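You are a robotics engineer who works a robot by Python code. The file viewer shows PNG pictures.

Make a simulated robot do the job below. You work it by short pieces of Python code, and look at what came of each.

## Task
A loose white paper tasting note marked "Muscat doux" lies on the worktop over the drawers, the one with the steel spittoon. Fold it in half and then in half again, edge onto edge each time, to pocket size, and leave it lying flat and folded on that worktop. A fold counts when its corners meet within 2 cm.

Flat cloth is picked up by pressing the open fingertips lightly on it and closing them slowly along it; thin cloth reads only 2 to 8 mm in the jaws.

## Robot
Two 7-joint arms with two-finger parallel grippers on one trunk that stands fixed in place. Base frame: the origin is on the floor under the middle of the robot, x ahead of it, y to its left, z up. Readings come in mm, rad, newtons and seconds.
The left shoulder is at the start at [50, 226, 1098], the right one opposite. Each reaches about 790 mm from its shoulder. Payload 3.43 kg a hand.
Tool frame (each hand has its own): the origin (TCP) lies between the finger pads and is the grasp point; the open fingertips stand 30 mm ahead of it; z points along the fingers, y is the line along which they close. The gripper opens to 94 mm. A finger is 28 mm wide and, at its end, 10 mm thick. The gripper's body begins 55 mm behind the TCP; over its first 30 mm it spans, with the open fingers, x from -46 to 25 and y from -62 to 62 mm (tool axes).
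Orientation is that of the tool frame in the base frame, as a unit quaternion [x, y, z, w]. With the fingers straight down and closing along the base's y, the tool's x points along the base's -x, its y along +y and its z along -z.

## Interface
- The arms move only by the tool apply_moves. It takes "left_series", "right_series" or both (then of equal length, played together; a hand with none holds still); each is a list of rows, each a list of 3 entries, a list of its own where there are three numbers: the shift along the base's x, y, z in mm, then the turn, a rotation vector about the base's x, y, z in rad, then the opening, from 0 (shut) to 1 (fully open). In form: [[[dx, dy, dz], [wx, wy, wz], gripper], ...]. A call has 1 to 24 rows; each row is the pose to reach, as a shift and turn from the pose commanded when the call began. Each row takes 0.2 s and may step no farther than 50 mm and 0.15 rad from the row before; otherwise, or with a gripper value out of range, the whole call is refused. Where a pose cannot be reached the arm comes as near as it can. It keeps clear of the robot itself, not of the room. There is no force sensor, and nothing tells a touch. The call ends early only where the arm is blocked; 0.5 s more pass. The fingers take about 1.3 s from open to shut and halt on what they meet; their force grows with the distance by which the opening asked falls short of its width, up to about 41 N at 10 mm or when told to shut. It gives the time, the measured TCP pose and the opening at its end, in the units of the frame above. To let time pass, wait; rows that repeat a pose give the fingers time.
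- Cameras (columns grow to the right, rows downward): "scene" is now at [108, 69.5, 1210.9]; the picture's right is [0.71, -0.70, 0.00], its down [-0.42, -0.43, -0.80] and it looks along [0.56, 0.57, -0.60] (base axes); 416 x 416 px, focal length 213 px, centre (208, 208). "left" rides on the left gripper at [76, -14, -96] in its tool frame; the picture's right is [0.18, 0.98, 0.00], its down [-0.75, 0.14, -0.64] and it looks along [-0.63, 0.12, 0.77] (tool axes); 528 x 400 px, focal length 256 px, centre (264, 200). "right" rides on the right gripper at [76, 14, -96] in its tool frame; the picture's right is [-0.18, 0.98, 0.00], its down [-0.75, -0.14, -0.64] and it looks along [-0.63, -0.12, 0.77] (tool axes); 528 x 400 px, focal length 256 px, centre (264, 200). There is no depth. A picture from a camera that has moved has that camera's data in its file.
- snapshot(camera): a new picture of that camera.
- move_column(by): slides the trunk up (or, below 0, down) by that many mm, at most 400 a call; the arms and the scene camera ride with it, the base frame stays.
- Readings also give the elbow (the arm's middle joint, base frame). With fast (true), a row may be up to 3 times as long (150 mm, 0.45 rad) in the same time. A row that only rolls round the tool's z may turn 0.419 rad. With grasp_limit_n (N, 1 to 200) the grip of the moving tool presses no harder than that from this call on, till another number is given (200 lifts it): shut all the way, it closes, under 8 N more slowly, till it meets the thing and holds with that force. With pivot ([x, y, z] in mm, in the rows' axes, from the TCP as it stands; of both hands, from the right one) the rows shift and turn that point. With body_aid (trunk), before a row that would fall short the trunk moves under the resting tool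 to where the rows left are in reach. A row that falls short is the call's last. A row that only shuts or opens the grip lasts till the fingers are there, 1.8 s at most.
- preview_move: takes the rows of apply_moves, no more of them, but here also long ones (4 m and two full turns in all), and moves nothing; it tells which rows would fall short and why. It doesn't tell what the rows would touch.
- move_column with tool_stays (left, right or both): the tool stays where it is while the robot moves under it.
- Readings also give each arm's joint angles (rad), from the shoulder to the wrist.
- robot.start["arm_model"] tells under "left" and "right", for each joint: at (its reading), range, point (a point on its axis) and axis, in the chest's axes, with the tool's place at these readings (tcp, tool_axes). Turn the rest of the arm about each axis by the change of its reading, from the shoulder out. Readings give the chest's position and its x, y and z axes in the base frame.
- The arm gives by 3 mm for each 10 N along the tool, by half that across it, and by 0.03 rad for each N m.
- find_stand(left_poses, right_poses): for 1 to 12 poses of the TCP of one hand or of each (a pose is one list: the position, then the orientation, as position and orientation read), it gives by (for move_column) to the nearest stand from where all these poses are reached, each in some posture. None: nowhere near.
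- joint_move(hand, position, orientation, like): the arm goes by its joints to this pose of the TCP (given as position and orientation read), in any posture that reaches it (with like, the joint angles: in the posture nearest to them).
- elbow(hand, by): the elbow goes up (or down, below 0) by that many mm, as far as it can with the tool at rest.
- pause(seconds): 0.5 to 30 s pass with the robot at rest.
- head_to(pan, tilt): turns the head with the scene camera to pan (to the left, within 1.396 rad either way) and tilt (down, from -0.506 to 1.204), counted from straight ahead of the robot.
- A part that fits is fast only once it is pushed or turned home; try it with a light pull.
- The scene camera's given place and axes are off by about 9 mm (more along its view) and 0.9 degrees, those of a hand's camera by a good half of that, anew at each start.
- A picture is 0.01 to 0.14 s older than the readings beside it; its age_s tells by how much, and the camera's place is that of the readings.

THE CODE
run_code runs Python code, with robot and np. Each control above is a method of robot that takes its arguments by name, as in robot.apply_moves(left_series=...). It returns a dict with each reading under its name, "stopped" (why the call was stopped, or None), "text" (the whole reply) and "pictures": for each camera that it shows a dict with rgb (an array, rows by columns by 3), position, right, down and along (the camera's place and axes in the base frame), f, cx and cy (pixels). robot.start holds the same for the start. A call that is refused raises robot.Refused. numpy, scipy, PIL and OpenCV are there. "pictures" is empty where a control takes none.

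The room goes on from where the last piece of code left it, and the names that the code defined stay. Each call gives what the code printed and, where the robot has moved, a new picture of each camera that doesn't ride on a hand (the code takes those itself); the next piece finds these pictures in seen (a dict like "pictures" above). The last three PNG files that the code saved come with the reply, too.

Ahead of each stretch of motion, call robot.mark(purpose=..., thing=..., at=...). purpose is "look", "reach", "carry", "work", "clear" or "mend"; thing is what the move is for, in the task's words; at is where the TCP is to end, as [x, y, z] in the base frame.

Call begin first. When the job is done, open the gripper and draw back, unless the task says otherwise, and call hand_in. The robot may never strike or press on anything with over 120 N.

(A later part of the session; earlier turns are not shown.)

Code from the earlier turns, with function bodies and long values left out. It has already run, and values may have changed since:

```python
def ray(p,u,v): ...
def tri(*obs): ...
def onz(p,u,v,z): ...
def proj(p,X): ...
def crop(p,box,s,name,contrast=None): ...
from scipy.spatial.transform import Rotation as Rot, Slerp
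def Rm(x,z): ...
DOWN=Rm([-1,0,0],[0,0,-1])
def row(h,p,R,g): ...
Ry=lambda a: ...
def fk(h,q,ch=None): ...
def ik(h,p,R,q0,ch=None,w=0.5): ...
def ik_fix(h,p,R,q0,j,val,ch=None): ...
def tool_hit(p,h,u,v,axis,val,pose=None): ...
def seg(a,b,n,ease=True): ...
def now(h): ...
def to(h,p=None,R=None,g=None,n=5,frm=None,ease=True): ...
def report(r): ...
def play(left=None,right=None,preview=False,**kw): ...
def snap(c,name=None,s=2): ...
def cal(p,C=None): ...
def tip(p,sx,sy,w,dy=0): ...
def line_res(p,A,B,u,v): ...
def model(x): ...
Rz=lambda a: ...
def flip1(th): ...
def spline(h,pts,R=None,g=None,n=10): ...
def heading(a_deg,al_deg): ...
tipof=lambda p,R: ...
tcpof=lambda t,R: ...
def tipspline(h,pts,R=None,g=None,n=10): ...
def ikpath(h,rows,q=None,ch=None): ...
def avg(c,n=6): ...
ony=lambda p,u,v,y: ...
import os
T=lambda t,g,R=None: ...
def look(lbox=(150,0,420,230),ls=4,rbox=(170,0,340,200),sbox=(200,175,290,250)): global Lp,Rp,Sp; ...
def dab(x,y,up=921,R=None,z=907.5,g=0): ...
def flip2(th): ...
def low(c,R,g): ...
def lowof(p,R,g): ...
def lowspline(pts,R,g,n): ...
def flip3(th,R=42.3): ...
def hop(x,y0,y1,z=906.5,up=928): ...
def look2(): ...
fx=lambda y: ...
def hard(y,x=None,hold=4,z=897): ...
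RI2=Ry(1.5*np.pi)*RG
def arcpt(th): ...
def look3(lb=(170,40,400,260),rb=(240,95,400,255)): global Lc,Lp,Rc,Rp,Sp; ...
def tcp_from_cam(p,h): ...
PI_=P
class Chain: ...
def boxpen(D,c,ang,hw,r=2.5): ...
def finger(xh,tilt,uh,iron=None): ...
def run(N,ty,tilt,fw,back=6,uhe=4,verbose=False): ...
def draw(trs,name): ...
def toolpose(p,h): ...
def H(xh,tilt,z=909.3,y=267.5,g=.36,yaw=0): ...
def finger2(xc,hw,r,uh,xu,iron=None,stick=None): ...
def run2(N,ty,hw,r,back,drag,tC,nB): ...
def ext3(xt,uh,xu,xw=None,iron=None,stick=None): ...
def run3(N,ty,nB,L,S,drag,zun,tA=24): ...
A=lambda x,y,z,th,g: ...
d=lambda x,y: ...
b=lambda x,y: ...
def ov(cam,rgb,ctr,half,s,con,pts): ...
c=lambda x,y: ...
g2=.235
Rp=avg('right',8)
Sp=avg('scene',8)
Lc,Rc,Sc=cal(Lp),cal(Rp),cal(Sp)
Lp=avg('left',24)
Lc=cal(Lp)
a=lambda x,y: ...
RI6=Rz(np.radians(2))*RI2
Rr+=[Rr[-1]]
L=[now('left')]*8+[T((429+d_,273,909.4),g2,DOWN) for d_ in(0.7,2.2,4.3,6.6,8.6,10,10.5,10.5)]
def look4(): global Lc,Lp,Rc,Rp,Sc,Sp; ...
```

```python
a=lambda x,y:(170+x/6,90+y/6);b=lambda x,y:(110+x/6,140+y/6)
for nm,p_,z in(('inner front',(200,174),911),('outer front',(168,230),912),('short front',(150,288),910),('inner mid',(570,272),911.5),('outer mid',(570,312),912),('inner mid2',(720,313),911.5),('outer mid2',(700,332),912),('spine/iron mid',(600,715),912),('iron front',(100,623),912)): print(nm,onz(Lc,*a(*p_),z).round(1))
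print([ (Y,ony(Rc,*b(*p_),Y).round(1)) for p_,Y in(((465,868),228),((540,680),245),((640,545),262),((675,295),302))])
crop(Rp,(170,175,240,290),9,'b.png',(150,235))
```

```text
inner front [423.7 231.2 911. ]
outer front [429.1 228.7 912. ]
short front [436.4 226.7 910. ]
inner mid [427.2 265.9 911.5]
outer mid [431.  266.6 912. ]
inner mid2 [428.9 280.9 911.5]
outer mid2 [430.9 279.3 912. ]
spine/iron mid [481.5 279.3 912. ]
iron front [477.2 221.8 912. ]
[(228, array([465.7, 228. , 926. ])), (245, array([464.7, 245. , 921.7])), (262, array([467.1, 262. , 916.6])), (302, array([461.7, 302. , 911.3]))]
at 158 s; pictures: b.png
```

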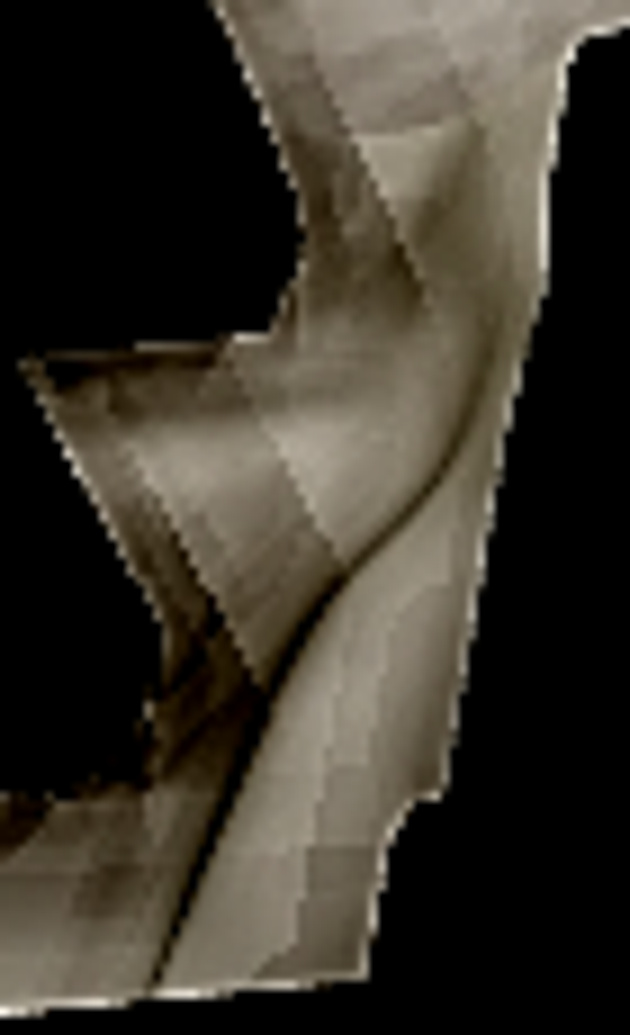

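```python
L=[T((439.5+d_,273,909.4),g2,DOWN) for d_ in(1,2.6,4.4,5.8,6.4,6.4)]+[T((445.9,273,z),g2,DOWN) for z in(907.8,906.5,906.5)]
last=play(left=L)
look4()
```

```text
left [445.1 271.3 942.4] err [-0.8 -1.7  5.9] rot [ 0. -2. -2.] grip 21.2 q [-0.827, 2.349, 0.663, 1.81, 2.014, -1.171, 0.691]
right [494.1 271.8 925. ] err [1.1 0.8 0.7] rot [ 3. -5. -2.] grip 0.0 q [0.979, -0.267, -1.014, 0.735, 2.271, -0.764, 1.536]
t 159.6 stopped None chest [-0.4, -0.1, 1098.8]
at 160 s; pictures: scene, a.png, b.png, c.png
```

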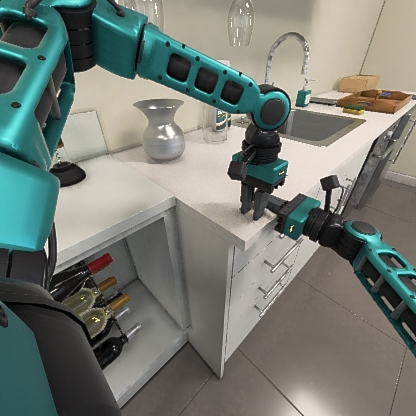

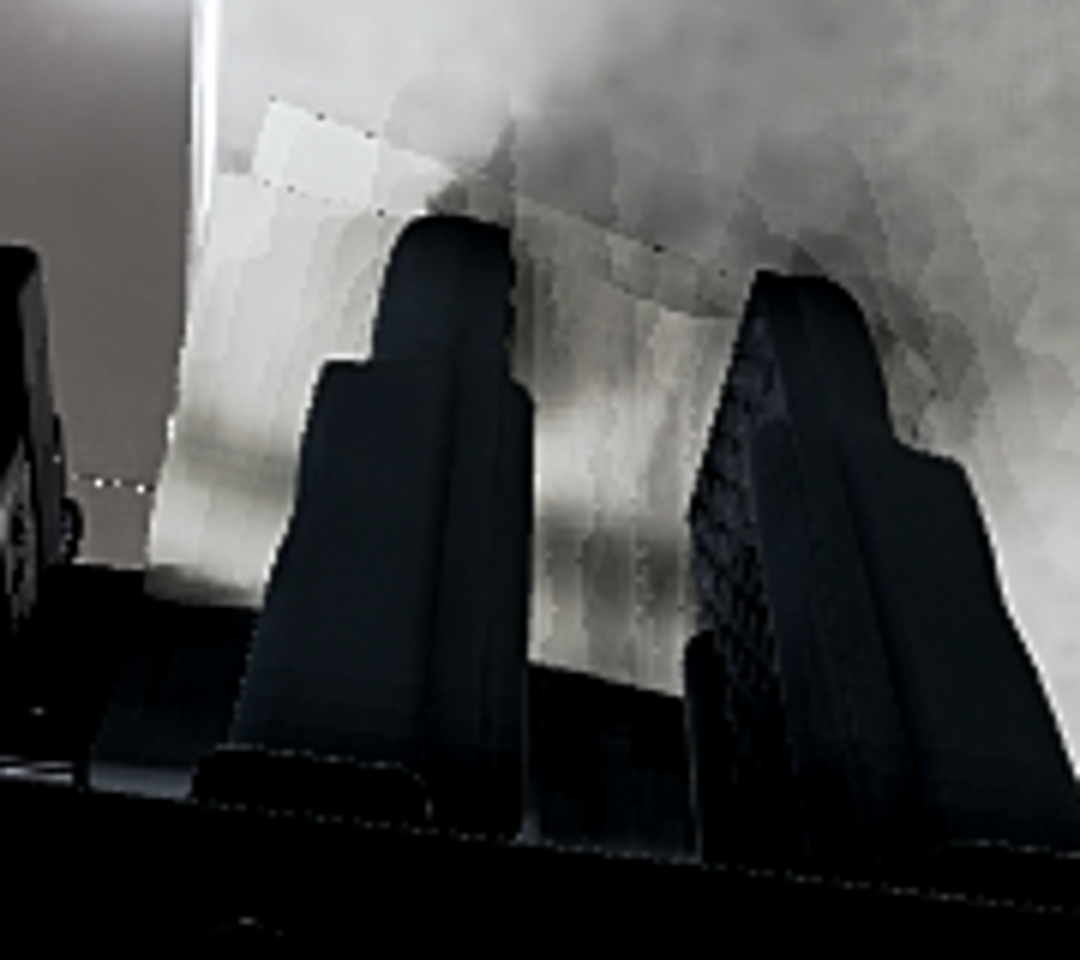

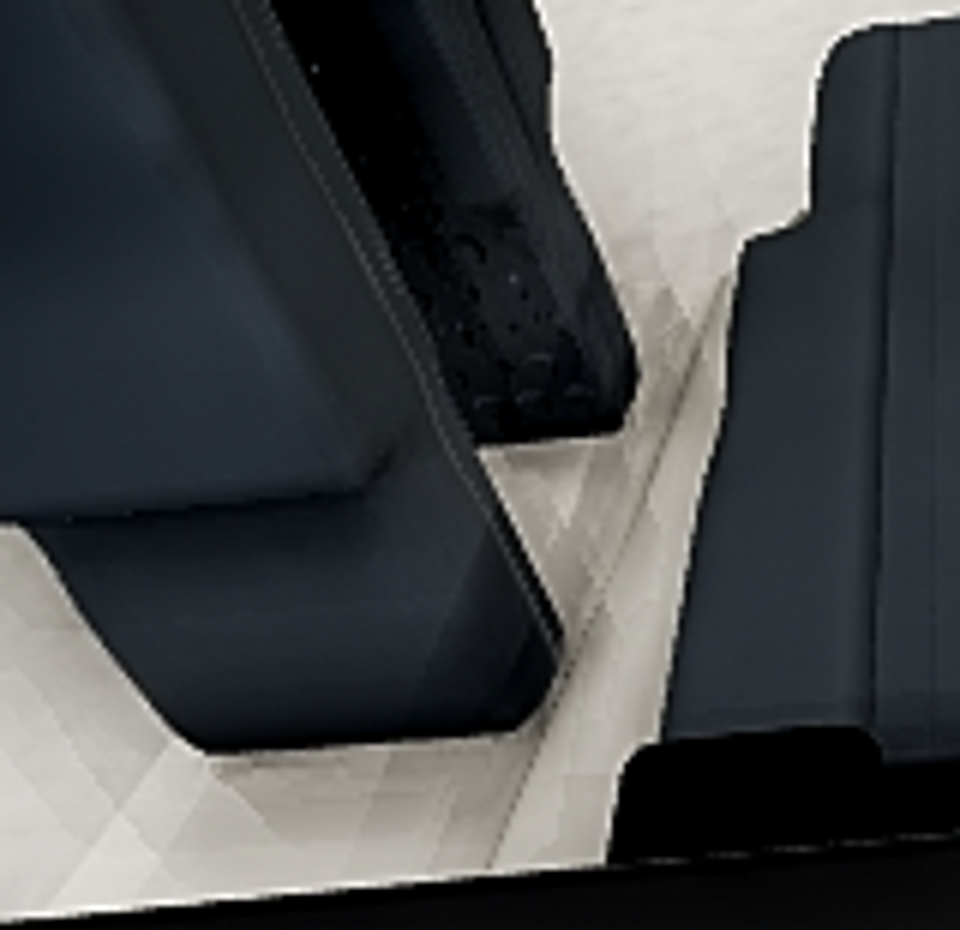

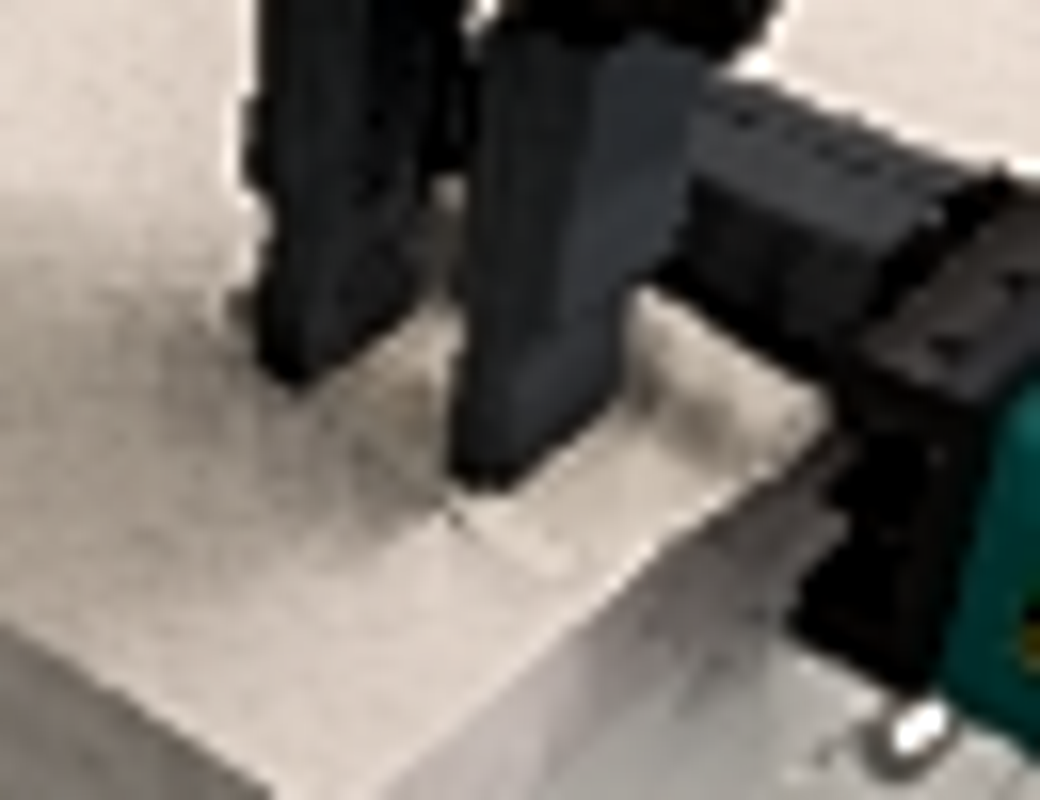

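```python
for nm,p_,z in(('inner front',(272,99),911),('inner',(370,134),911),('inner',(660,248),911),('inner',(745,278),911),('outer front',(215,172),912),('outer',(380,212),912),('outer',(560,275),912),('outer',(700,318),912),('far corner?',(900,345),912),('front edge',(180,370),912),('front edge crest',(152,520),921)): print(nm,onz(Lc,*a(*p_),z).round(1))
for z in(918,921,924): print(z,[onz(Rc,*b(*p_),z).round(1) for p_ in((490,868),(580,620),(725,275))])
crop(Lp,(195,95,260,165),14,'a.png',(150,240))
print('toe',onz(Rc,*b(520,732),911.5),onz(Rc,*b(625,430),911.5))
```

```text
inner front [424.1 237.2 911. ]
inner [425.7 246.  911. ]
inner [431.9 274.1 911. ]
inner [433.4 282.8 911. ]
outer front [431.3 232.6 912. ]
outer [432.5 247.7 912. ]
outer [435.7 265.2 912. ]
outer [437.8 279.3 912. ]
far corner? [437.2 299.4 912. ]
front edge [452.3 229.9 912. ]
front edge crest [464.4 229.  921. ]
918 [array([462.1, 232.7, 918. ]), array([463.6, 253.2, 918. ]), array([468.8, 295. , 918. ])]
921 [array([463.7, 230.8, 921. ]), array([465.2, 250.5, 921. ]), array([470.2, 290.7, 921. ])]
924 [array([465.3, 228.8, 924. ]), array([466.8, 247.8, 924. ]), array([471.6, 286.5, 924. ])]
toe [457.83 248.45 911.5 ] [459.56 281.7  911.5 ]
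at 160 s; pictures: a.png
```

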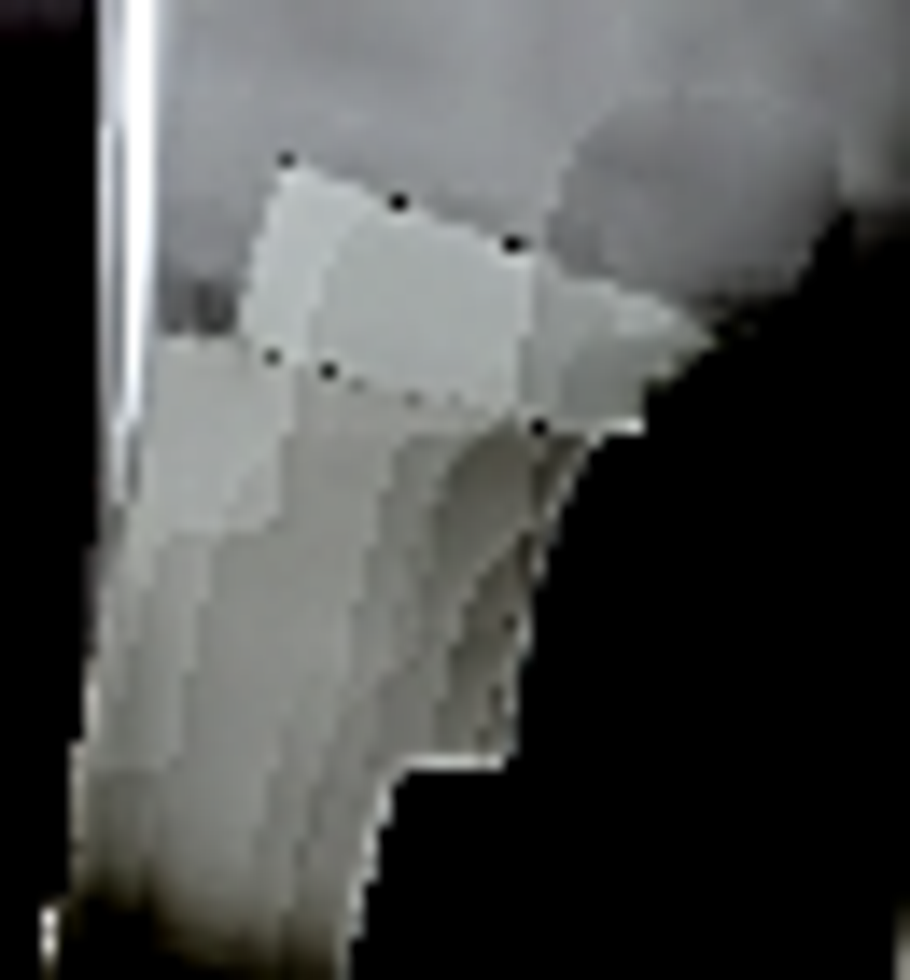

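```python
Y=lambda d_:Rz(np.radians(d_))*Rot.from_rotvec([np.radians(-0.4),0,0])*RI2
R7=Y(-3)
Rr=[PI_(494.5,929,Y(2),271),PI_(494,937,Y(1),271),PI_(490,942.5,Y(0),271),PI_(483,943,Y(-1.5),271.5),PI_(477,942,R7),PI_(474.7,940,R7),PI_(474.7,938,R7),PI_(474.8,936,R7),PI_(475.5,934.4,R7),PI_(477.2,933,R7),PI_(479.3,931.6,R7),PI_(481.3,930,R7),PI_(483,928.3,R7),PI_(484,926.4,R7),PI_(484.4,924.4,R7),PI_(484.5,922.6,R7),PI_(484.5,921.8,R7),PI_(484.5,921.8,R7),PI_(484.5,921.8,R7)]
robot.mark(purpose='work',thing='tasting note (iron the second crease)',at=[484.5,271.5,926])
play(right=Rr,preview=True)
last=play(right=Rr)
look4()
```

```text
every row is in reach
left [447.  271.4 941.1] err [ 1.1 -1.6  4.6] rot [-2. -8.  0.] grip 21.8 q [-0.827, 2.349, 0.663, 1.806, 2.012, -1.169, 0.689]
right [482.  271.8 926.3] err [-2.5  0.3  4.5] rot [8. 1. 3.] grip 0.0 q [0.941, -0.194, -1.093, 0.932, 2.244, -0.574, 1.637]
t 163.5 stopped None chest [-2.3, -1.3, 1097.3]
at 164 s; pictures: scene, a.png, b.png, c.png
```

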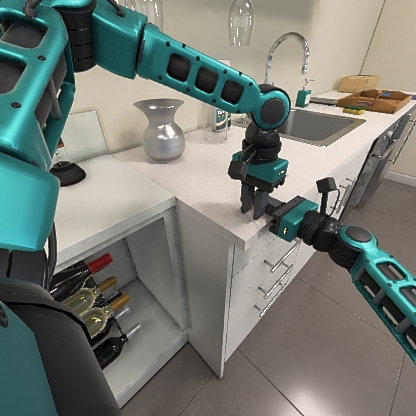

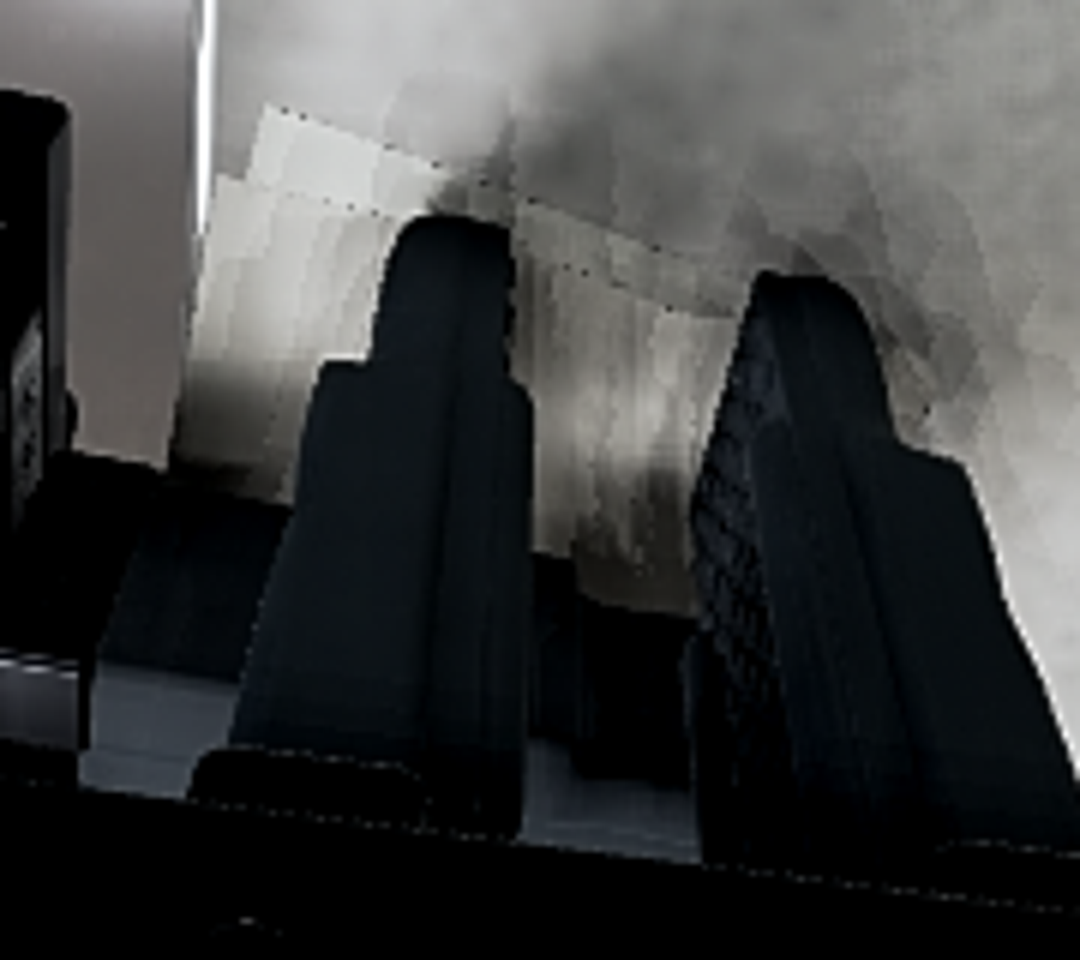

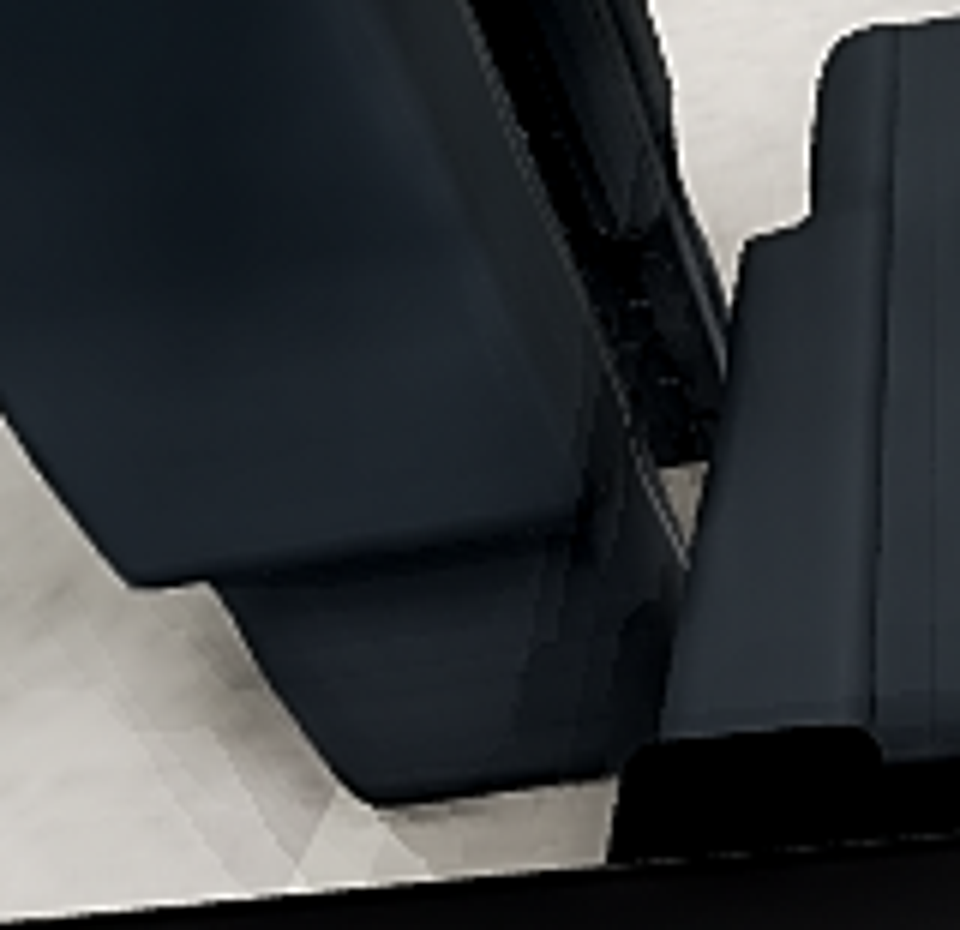

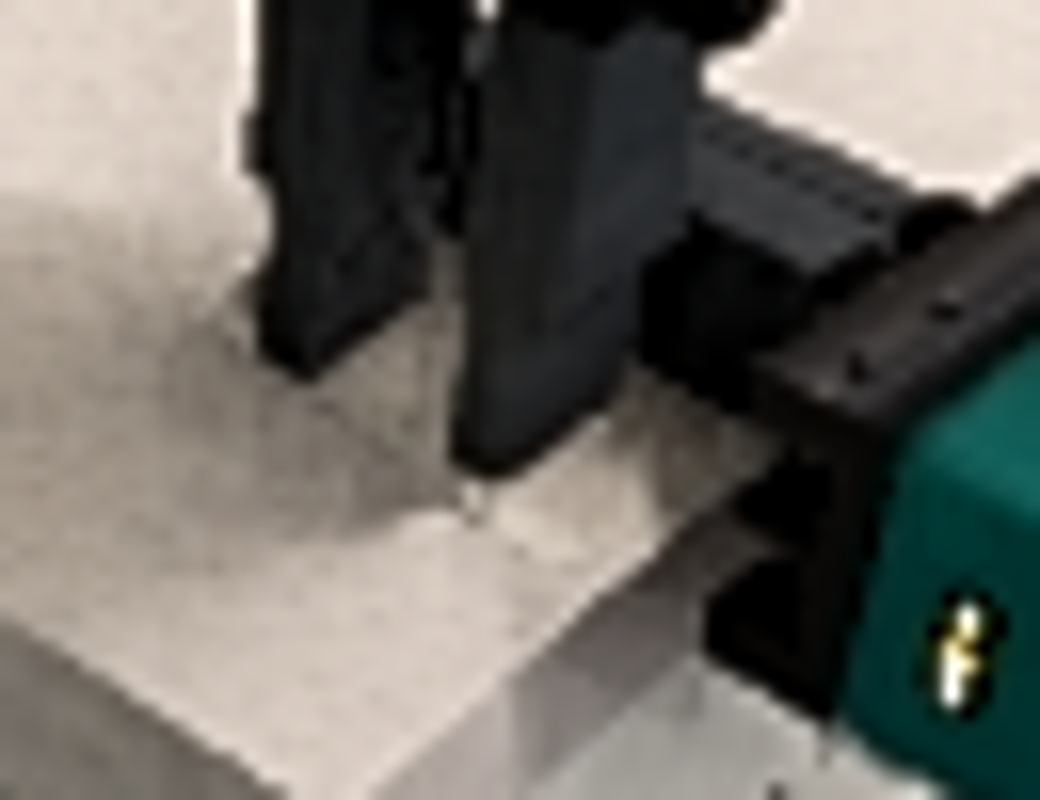

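```python
Rr=[PI_(483,926,R7),PI_(483,932,R7),PI_(485,940,R7,268)]+seg((np.array([485,268,940.]),R7,0),(np.array([497,188,946.]),RI2,0),7)
L=[now('left')]*2+[T((446,272.5,z),g2,DOWN) for z in(910,914,922,935)]+seg(T((446,272.5,935),g2,DOWN),T((478,272,975),g2,DOWN),5)
robot.mark(purpose='clear',thing='tasting note',at=[478,272,1005])
last=play(left=L,right=Rr)
def look5(n=16):
    global Lp,Rp,Sp,Lc,Rc,Sc
    Lp=avg('left',n);Rp=avg('right',n);Sp=avg('scene',n);Lc,Rc,Sc=cal(Lp),cal(Rp),cal(Sp)
    for f in('left.png','right.png','scene.png'): os.remove(f)
look5()
crop(Lp,(195,10,355,150),7,'a.png',(110,240));crop(Rp,(145,130,275,230),8,'b.png',(100,245));crop(Sp,(228,190,283,233),19,'c.png',(100,245))
```

```text
left [ 479.6  270.7 1004. ] err [ 1.6 -1.3 -1. ] rot [-2.  2. -2.] grip 21.7 q [-0.791, 2.423, 0.737, 1.614, 2.138, -1.33, 0.579]
right [496.1 186.8 946.9] err [-0.9 -1.2  0.9] rot [-3. -3. -5.] grip 0.0 q [0.951, 0.054, -1.063, 1.169, 2.241, -0.668, 1.754]
t 166.2 stopped None chest [2.1, -0.9, 1097.2]
at 166 s; pictures: scene, a.png, b.png, c.png
```

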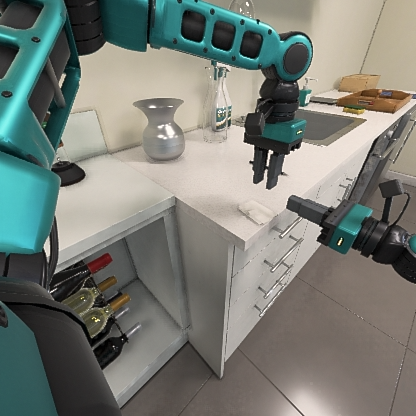

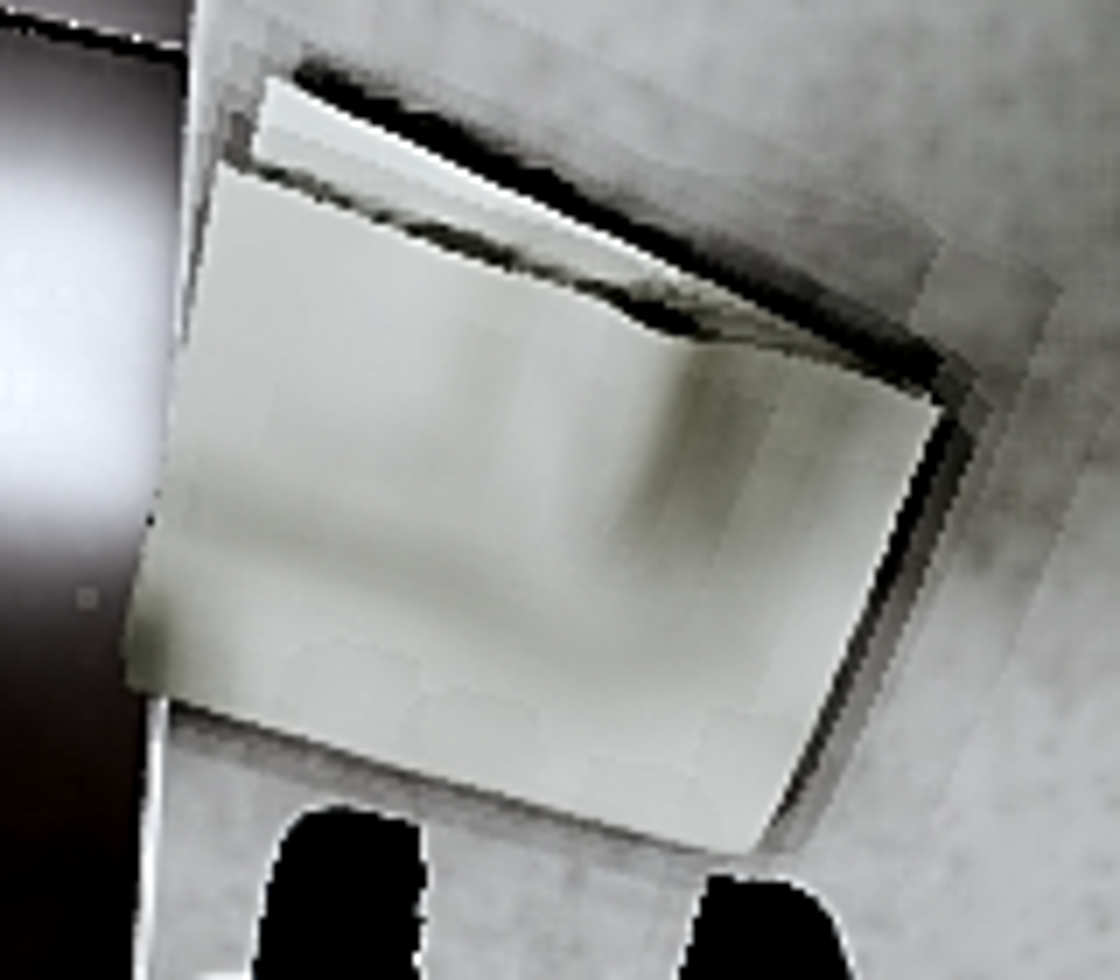

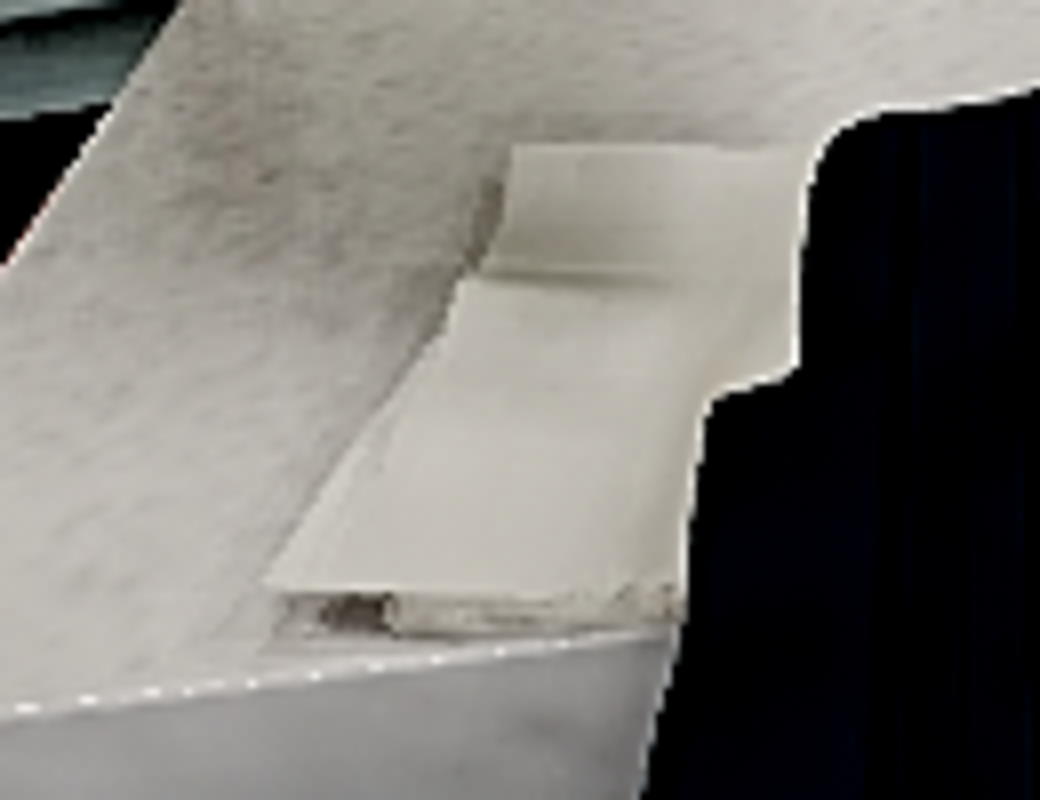

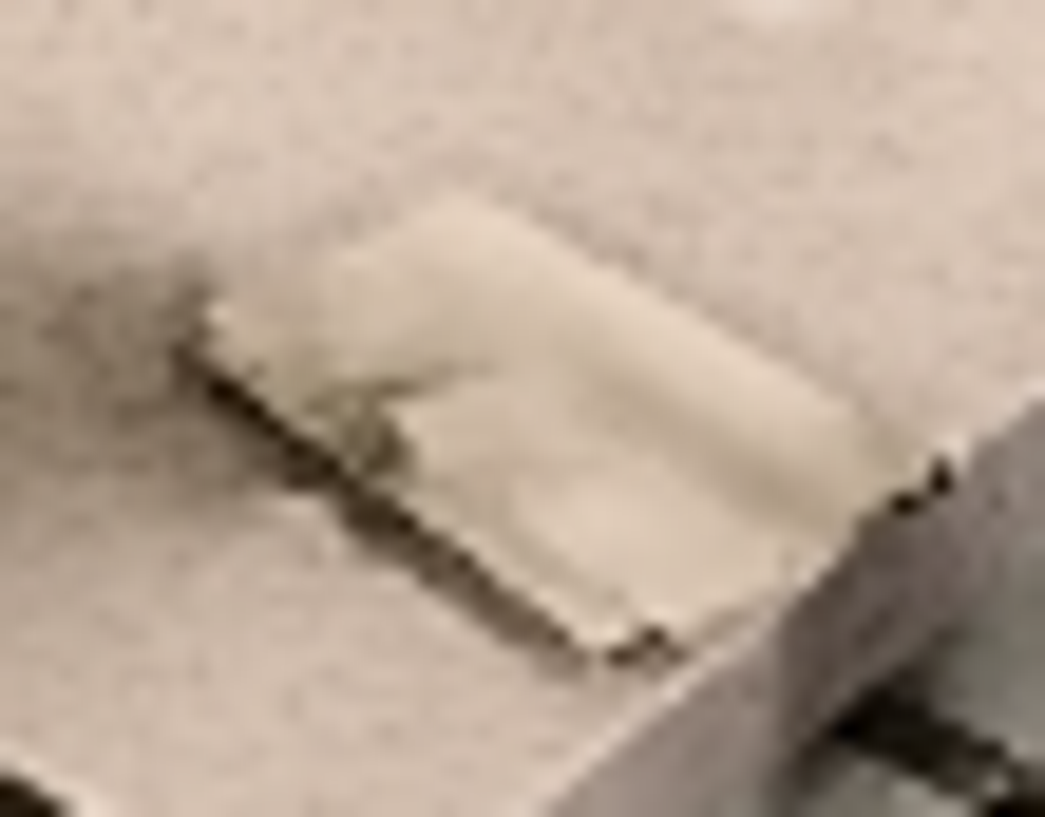

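```python
a=lambda x,y:(195+x/7,10+y/7); b=lambda x,y:(145+x/8,130+y/8); c=lambda x,y:(228+x/19,190+y/19)
Rq=avg('right',50);Sq=avg('scene',50)
for f in('right.png','scene.png'): os.remove(f)
crop(Rq,(172,183,236,217),18,'b.png',(150,225))
print('inner long front',tri((Lc,*a(268,76)),(Rc,*b(263,585))),tri((Lc,*a(268,76)),(Sc,*c(590,648))))
print('outer long front',[onz(Lc,*a(220,160),z).round(1) for z in(912,916,920)])
print('far long',tri((Lc,*a(945,408)),(Rc,*b(513,145))),tri((Lc,*a(945,408)),(Sc,*c(210,310))))
print('ridge',tri((Lc,*a(690,338)),(Rc,*b(462,280))),tri((Lc,*a(690,338)),(Sc,*c(390,412))))
print('spine far',tri((Lc,*a(745,855)),(Sc,*c(460,192))),'spine front',tri((Lc,*a(128,690)),(Sc,*c(950,465))))
print('short front',[onz(Rc,*b(395,632),z).round(1) for z in(908,911)],[onz(Rc,*b(385,597),z).round(1) for z in(908,911,914)])
print('edge',onz(Rc,*b(250,685),909.5),onz(Lc,*a(186,100),909.5))
```

```text
inner long front (array([424.45, 237.87, 912.75]), [0.0, 0.0]) (array([423.62, 238.91, 915.22]), [1.0, 1.0])
outer long front [array([431.7, 234.1, 912. ]), array([431.2, 234.4, 916. ]), array([430.6, 234.8, 920. ])]
far long (array([438.58, 305.9 , 918.49]), [0.2, 0.2]) (array([438.79, 305.69, 918.91]), [0.2, 0.2])
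ridge (array([437.14, 279.96, 917.06]), [0.4, 0.4]) (array([437.72, 279.13, 918.48]), [0.9, 0.9])
spine far (array([488.61, 302.19, 913.06]), [1.8, 1.8]) spine front (array([481.77, 229.23, 913.46]), [1.0, 1.0])
short front [array([436.1, 234.4, 908. ]), array([438. , 230.8, 911. ])] [array([434. , 239.7, 908. ]), array([435.9, 235.9, 911. ]), array([437.8, 232.1, 914. ])]
edge [424.59 227.96 909.5 ] [427.95 230.37 909.5 ]
at 166 s; pictures: b.png
```

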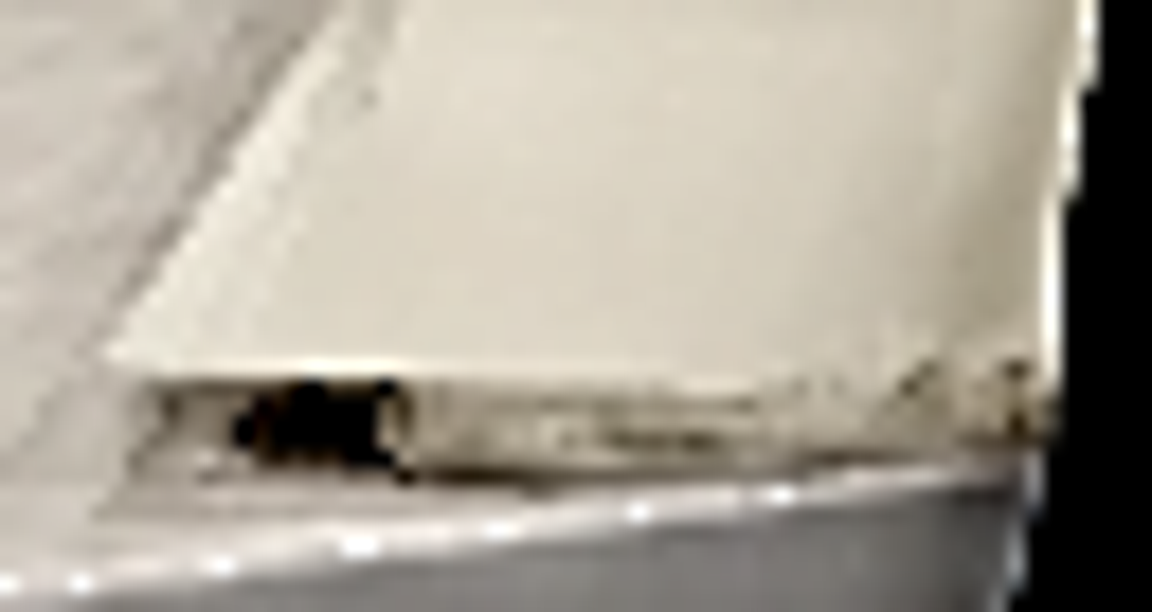

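```python
L=tipspline('left',[(463,268,950),(455,266,926)],DOWN,0,6)+[T((455,266,z),0,DOWN) for z in(917,912,909.7)]
L+=[T((455,266+d_,909.7),0,DOWN) for d_ in(1,5,13,23,32,38,40)]+[T((455,306,z),0,DOWN) for z in(911,916,928)]
L+=seg(T((455,306,928),0,DOWN),T((484,310,980),.5,DOWN),5)
print(len(L))
robot.mark(purpose='carry',thing='tasting note (slide it in from the edge)',at=[455,306,940])
last=play(left=L)
look5(24)
crop(Lp,(195,0,355,140),7,'a.png',(110,240));crop(Rp,(165,110,275,195),10,'b.png',(120,240));crop(Sp,(213,183,268,226),19,'c.png',(100,245))
```

```text
24
left [ 484.2  309.9 1007.8] err [ 0.2 -0.1 -2.2] rot [-4.  2. -2.] grip 47.2 q [-0.784, 2.361, 0.716, 1.555, 2.119, -1.372, 0.482]
right [495.8 186.5 946.9] err [-1.2 -1.5  0.9] rot [-4. -4. -4.] grip 0.0 q [0.949, 0.054, -1.063, 1.171, 2.241, -0.667, 1.754]
t 171.4 stopped None chest [2.1, -1.0, 1097.3]
at 171 s; pictures: scene, a.png, b.png, c.png
```

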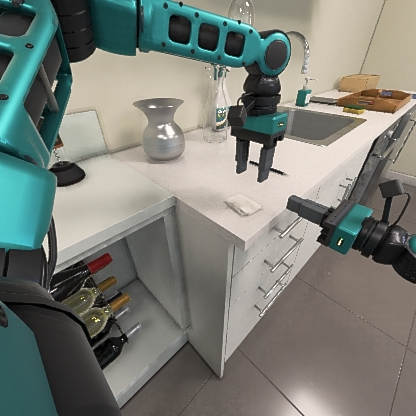

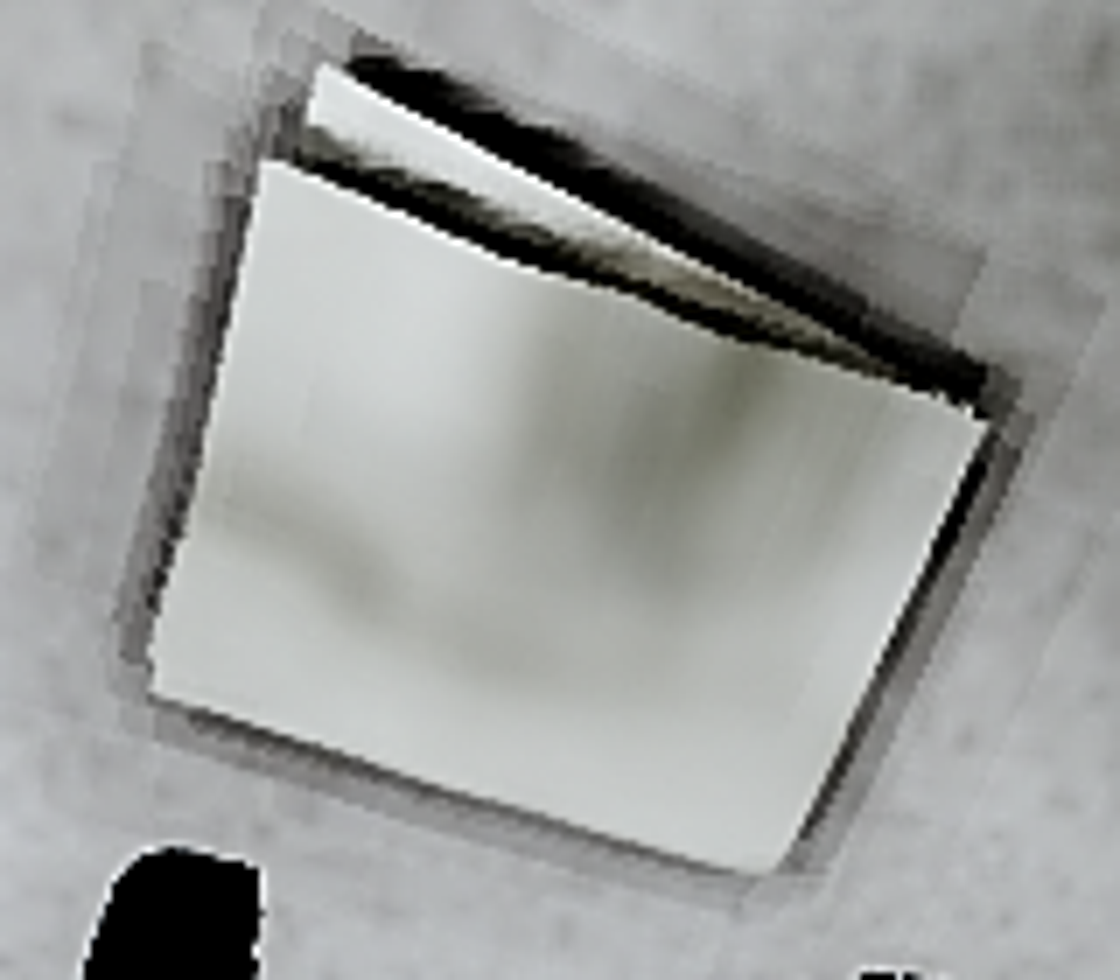

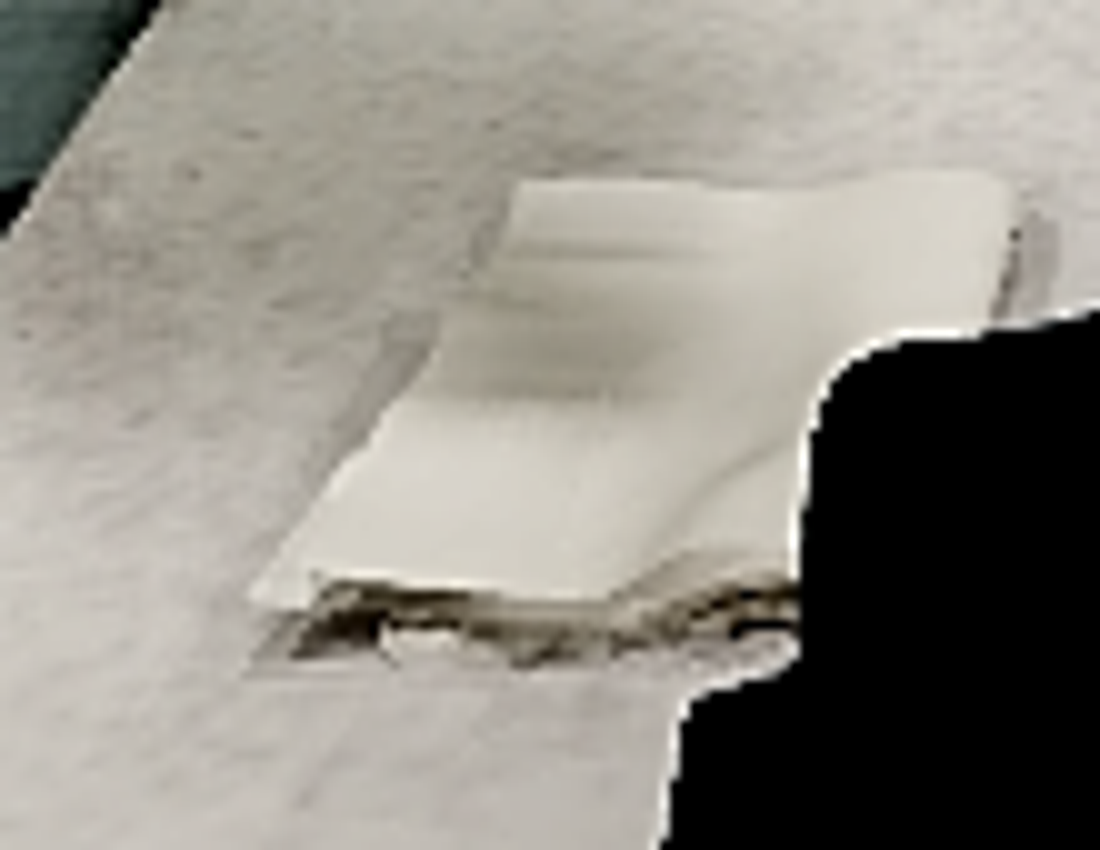

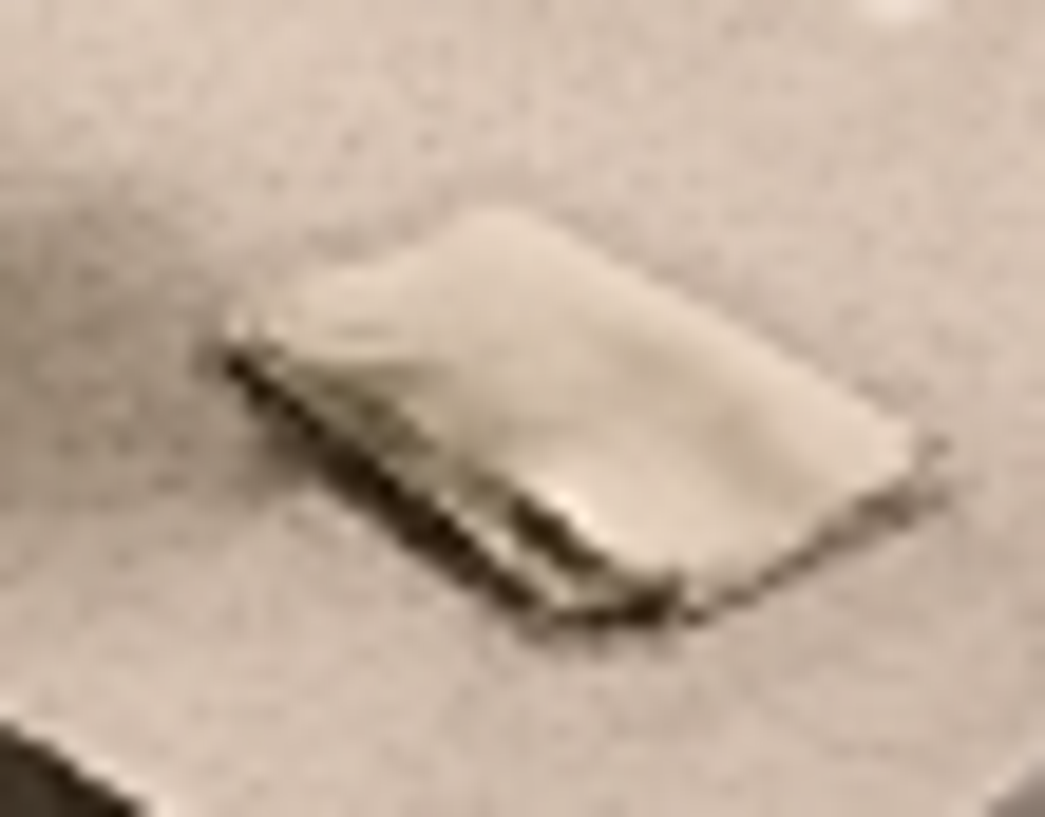

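```python
a=lambda x,y:(195+x/7,0+y/7); b=lambda x,y:(165+x/10,110+y/10); c=lambda x,y:(213+x/19,183+y/19)
Rq=avg('right',60);os.remove('right.png')
crop(Rq,(184,155,248,183),18,'b.png',(140,228))
print('inner long front',tri((Lc,*a(320,63)),(Rc,*b(245,598))),tri((Lc,*a(320,63)),(Sc,*c(545,603))))
print('outer long front',tri((Lc,*a(261,158)),(Rc,*b(312,570))),tri((Lc,*a(261,158)),(Sc,*c(635,572))))
print('far long',tri((Lc,*a(988,422)),(Rc,*b(518,181))),tri((Lc,*a(988,422)),(Sc,*c(228,322))))
print('edge crest',tri((Lc,*a(545,275)),(Rc,*b(398,400))),tri((Lc,*a(545,275)),(Sc,*c(500,470))))
print('spine far',tri((Lc,*a(775,875)),(Rc,*b(1012,185))),'spine front',tri((Lc,*a(148,692)),(Sc,*c(935,455))))
print('short front',[onz(Rc,*b(400,668),z).round(1) for z in(908,911)],[onz(Rc,*b(378,625),z).round(1) for z in(908,911,914)])
print('lens front',[ony(Rc,*b(700,550),Y).round(1) for Y in(266,269)])
```

```text
inner long front (array([422.37, 280.96, 913.22]), [0.9, 0.9]) (array([420.52, 281.8 , 918.02]), [1.2, 1.2])
outer long front (array([430.26, 276.91, 917.13]), [1.3, 1.3]) (array([428.61, 276.82, 920.73]), [0.2, 0.2])
far long (array([438.4 , 348.73, 917.92]), [0.7, 0.7]) (array([438.2 , 348.34, 916.57]), [0.6, 0.6])
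edge crest (array([433.83, 303.57, 918.06]), [0.6, 0.6]) (array([433.87, 302.3 , 919.34]), [1.2, 1.2])
spine far (array([489.6 , 342.94, 911.11]), [0.8, 0.8]) spine front (array([478.85, 269.21, 914.95]), [0.3, 0.3])
short front [array([436.5, 274.9, 908. ]), array([438.3, 270.2, 911. ])] [array([433.1, 282.3, 908. ]), array([435.1, 277.4, 911. ]), array([437. , 272.5, 914. ])]
lens front [array([466.5, 266. , 920.4]), array([465.8, 269. , 918.6])]
at 171 s; pictures: b.png
```

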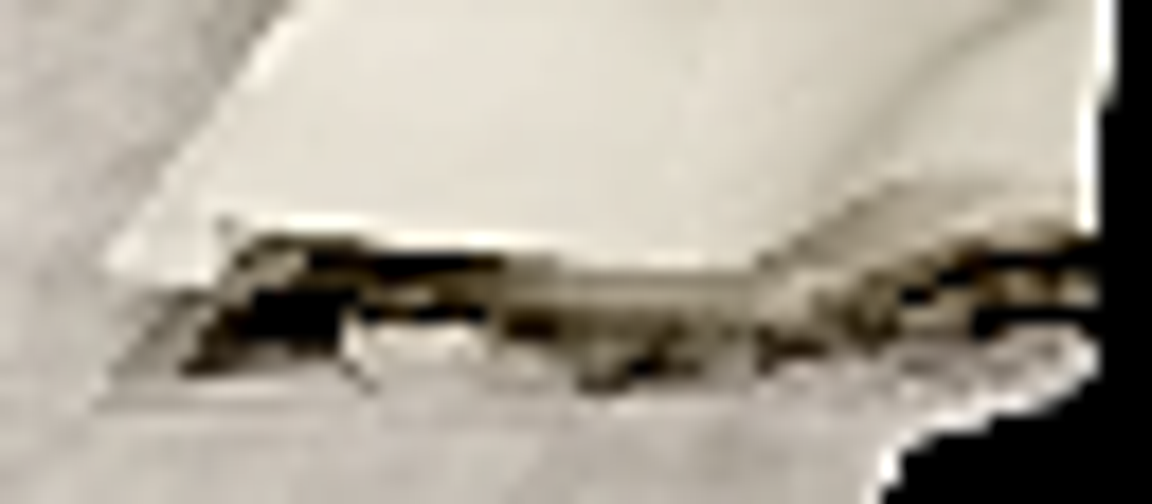

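```python
Sq=avg('scene',80);os.remove('scene.png')
crop(Sq,(234,203,264,223),36,'c.png',(110,235))
obsL={'il':a(320,63),'ol':a(261,158),'fl':a(988,422),'sf':a(775,875)}
obsR={'il':b(245,598),'ol':b(312,570),'fl':b(518,181),'sf':b(1012,185)}
for dz in(0,-2.2):
    Rs=dict(Rc);Rs['position']=Rc['position']+[0,0,-dz]
    il=tri((Lc,*obsL['il']),(Rs,*obsR['il']))[0];ol=tri((Lc,*obsL['ol']),(Rs,*obsR['ol']))[0]
    so=onz(Rs,184+375/18,155+390/18,910.5)
    print(dz,il.round(1),ol.round(1),so.round(1),'il-so',np.linalg.norm(il-so).round(1),'ol-so',np.linalg.norm(ol-so).round(1),'il-ol',np.linalg.norm(il-ol).round(1))
    print([((proj(Sc,X)-[234,203])*36).round() for X in(il,ol,so)])
```

```text
0 [422.4 281.  913.2] [430.3 276.9 917.1] [437.8 271.2 910.5] il-so 18.5 ol-so 11.5 il-ol 9.7
[array([321., 478.]), array([461., 398.]), array([601., 469.])]
-2.2 [422.3 281.1 915.3] [430.1 277.1 919.2] [436.5 274.7 910.5] il-so 16.3 ol-so 11.0 il-ol 9.6
[array([322., 450.]), array([460., 371.]), array([541., 454.])]
at 171 s; pictures: c.png
```

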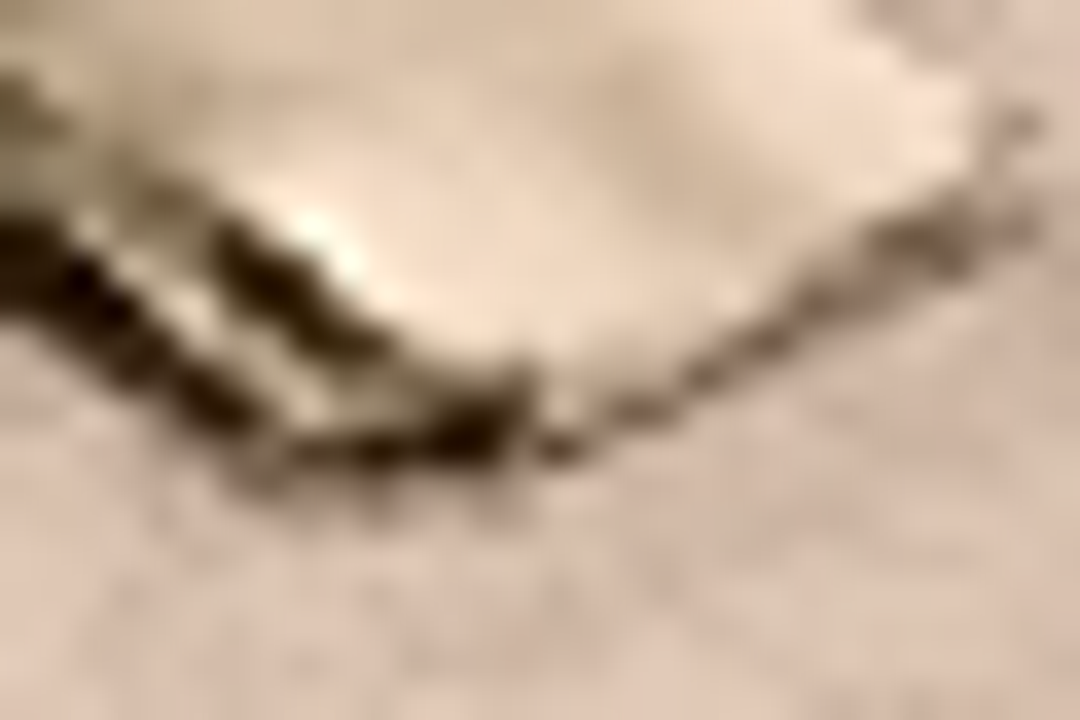

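```python
L=to('left',(450,325,1085),DOWN,1.0,n=8);Rr=to('right',(455,110,960),RI2,1.0,n=8)
robot.mark(purpose='clear',thing='tasting note',at=[450,325,1085])
play(left=L,right=Rr,preview=True)
last=play(left=L,right=Rr)
look5(24)
u,v=proj(Lc,(455,308,914));crop(Lp,(int(u-55),int(v-50),int(u+55),int(v+50)),9,'a.png',(110,240))
u,v=proj(Rc,(455,300,914));crop(Rp,(int(u-50),int(v-35),int(u+50),int(v+35)),11,'b.png',(120,240))
crop(Sp,(213,183,268,226),19,'c.png',(100,245))
print(last['left_grip_width'],last['right_grip_width'])
```

```text
every row is in reach
left [ 450.3  323.  1083. ] err [ 0.3 -2.  -2. ] rot [ 0.  0. -2.] grip 94.0 q [-0.59, 2.304, 0.724, 1.583, 2.161, -1.557, 0.468]
right [454.8 111.  959.6] err [-0.2  1.  -0.4] rot [-2.  2.  4.] grip 93.7 q [0.897, 0.356, -1.087, 1.56, 2.257, -0.602, 1.869]
t 173.4 stopped None chest [2.2, -0.8, 1097.7]
94.0 93.7
at 173 s; pictures: scene, a.png, b.png, c.png
```

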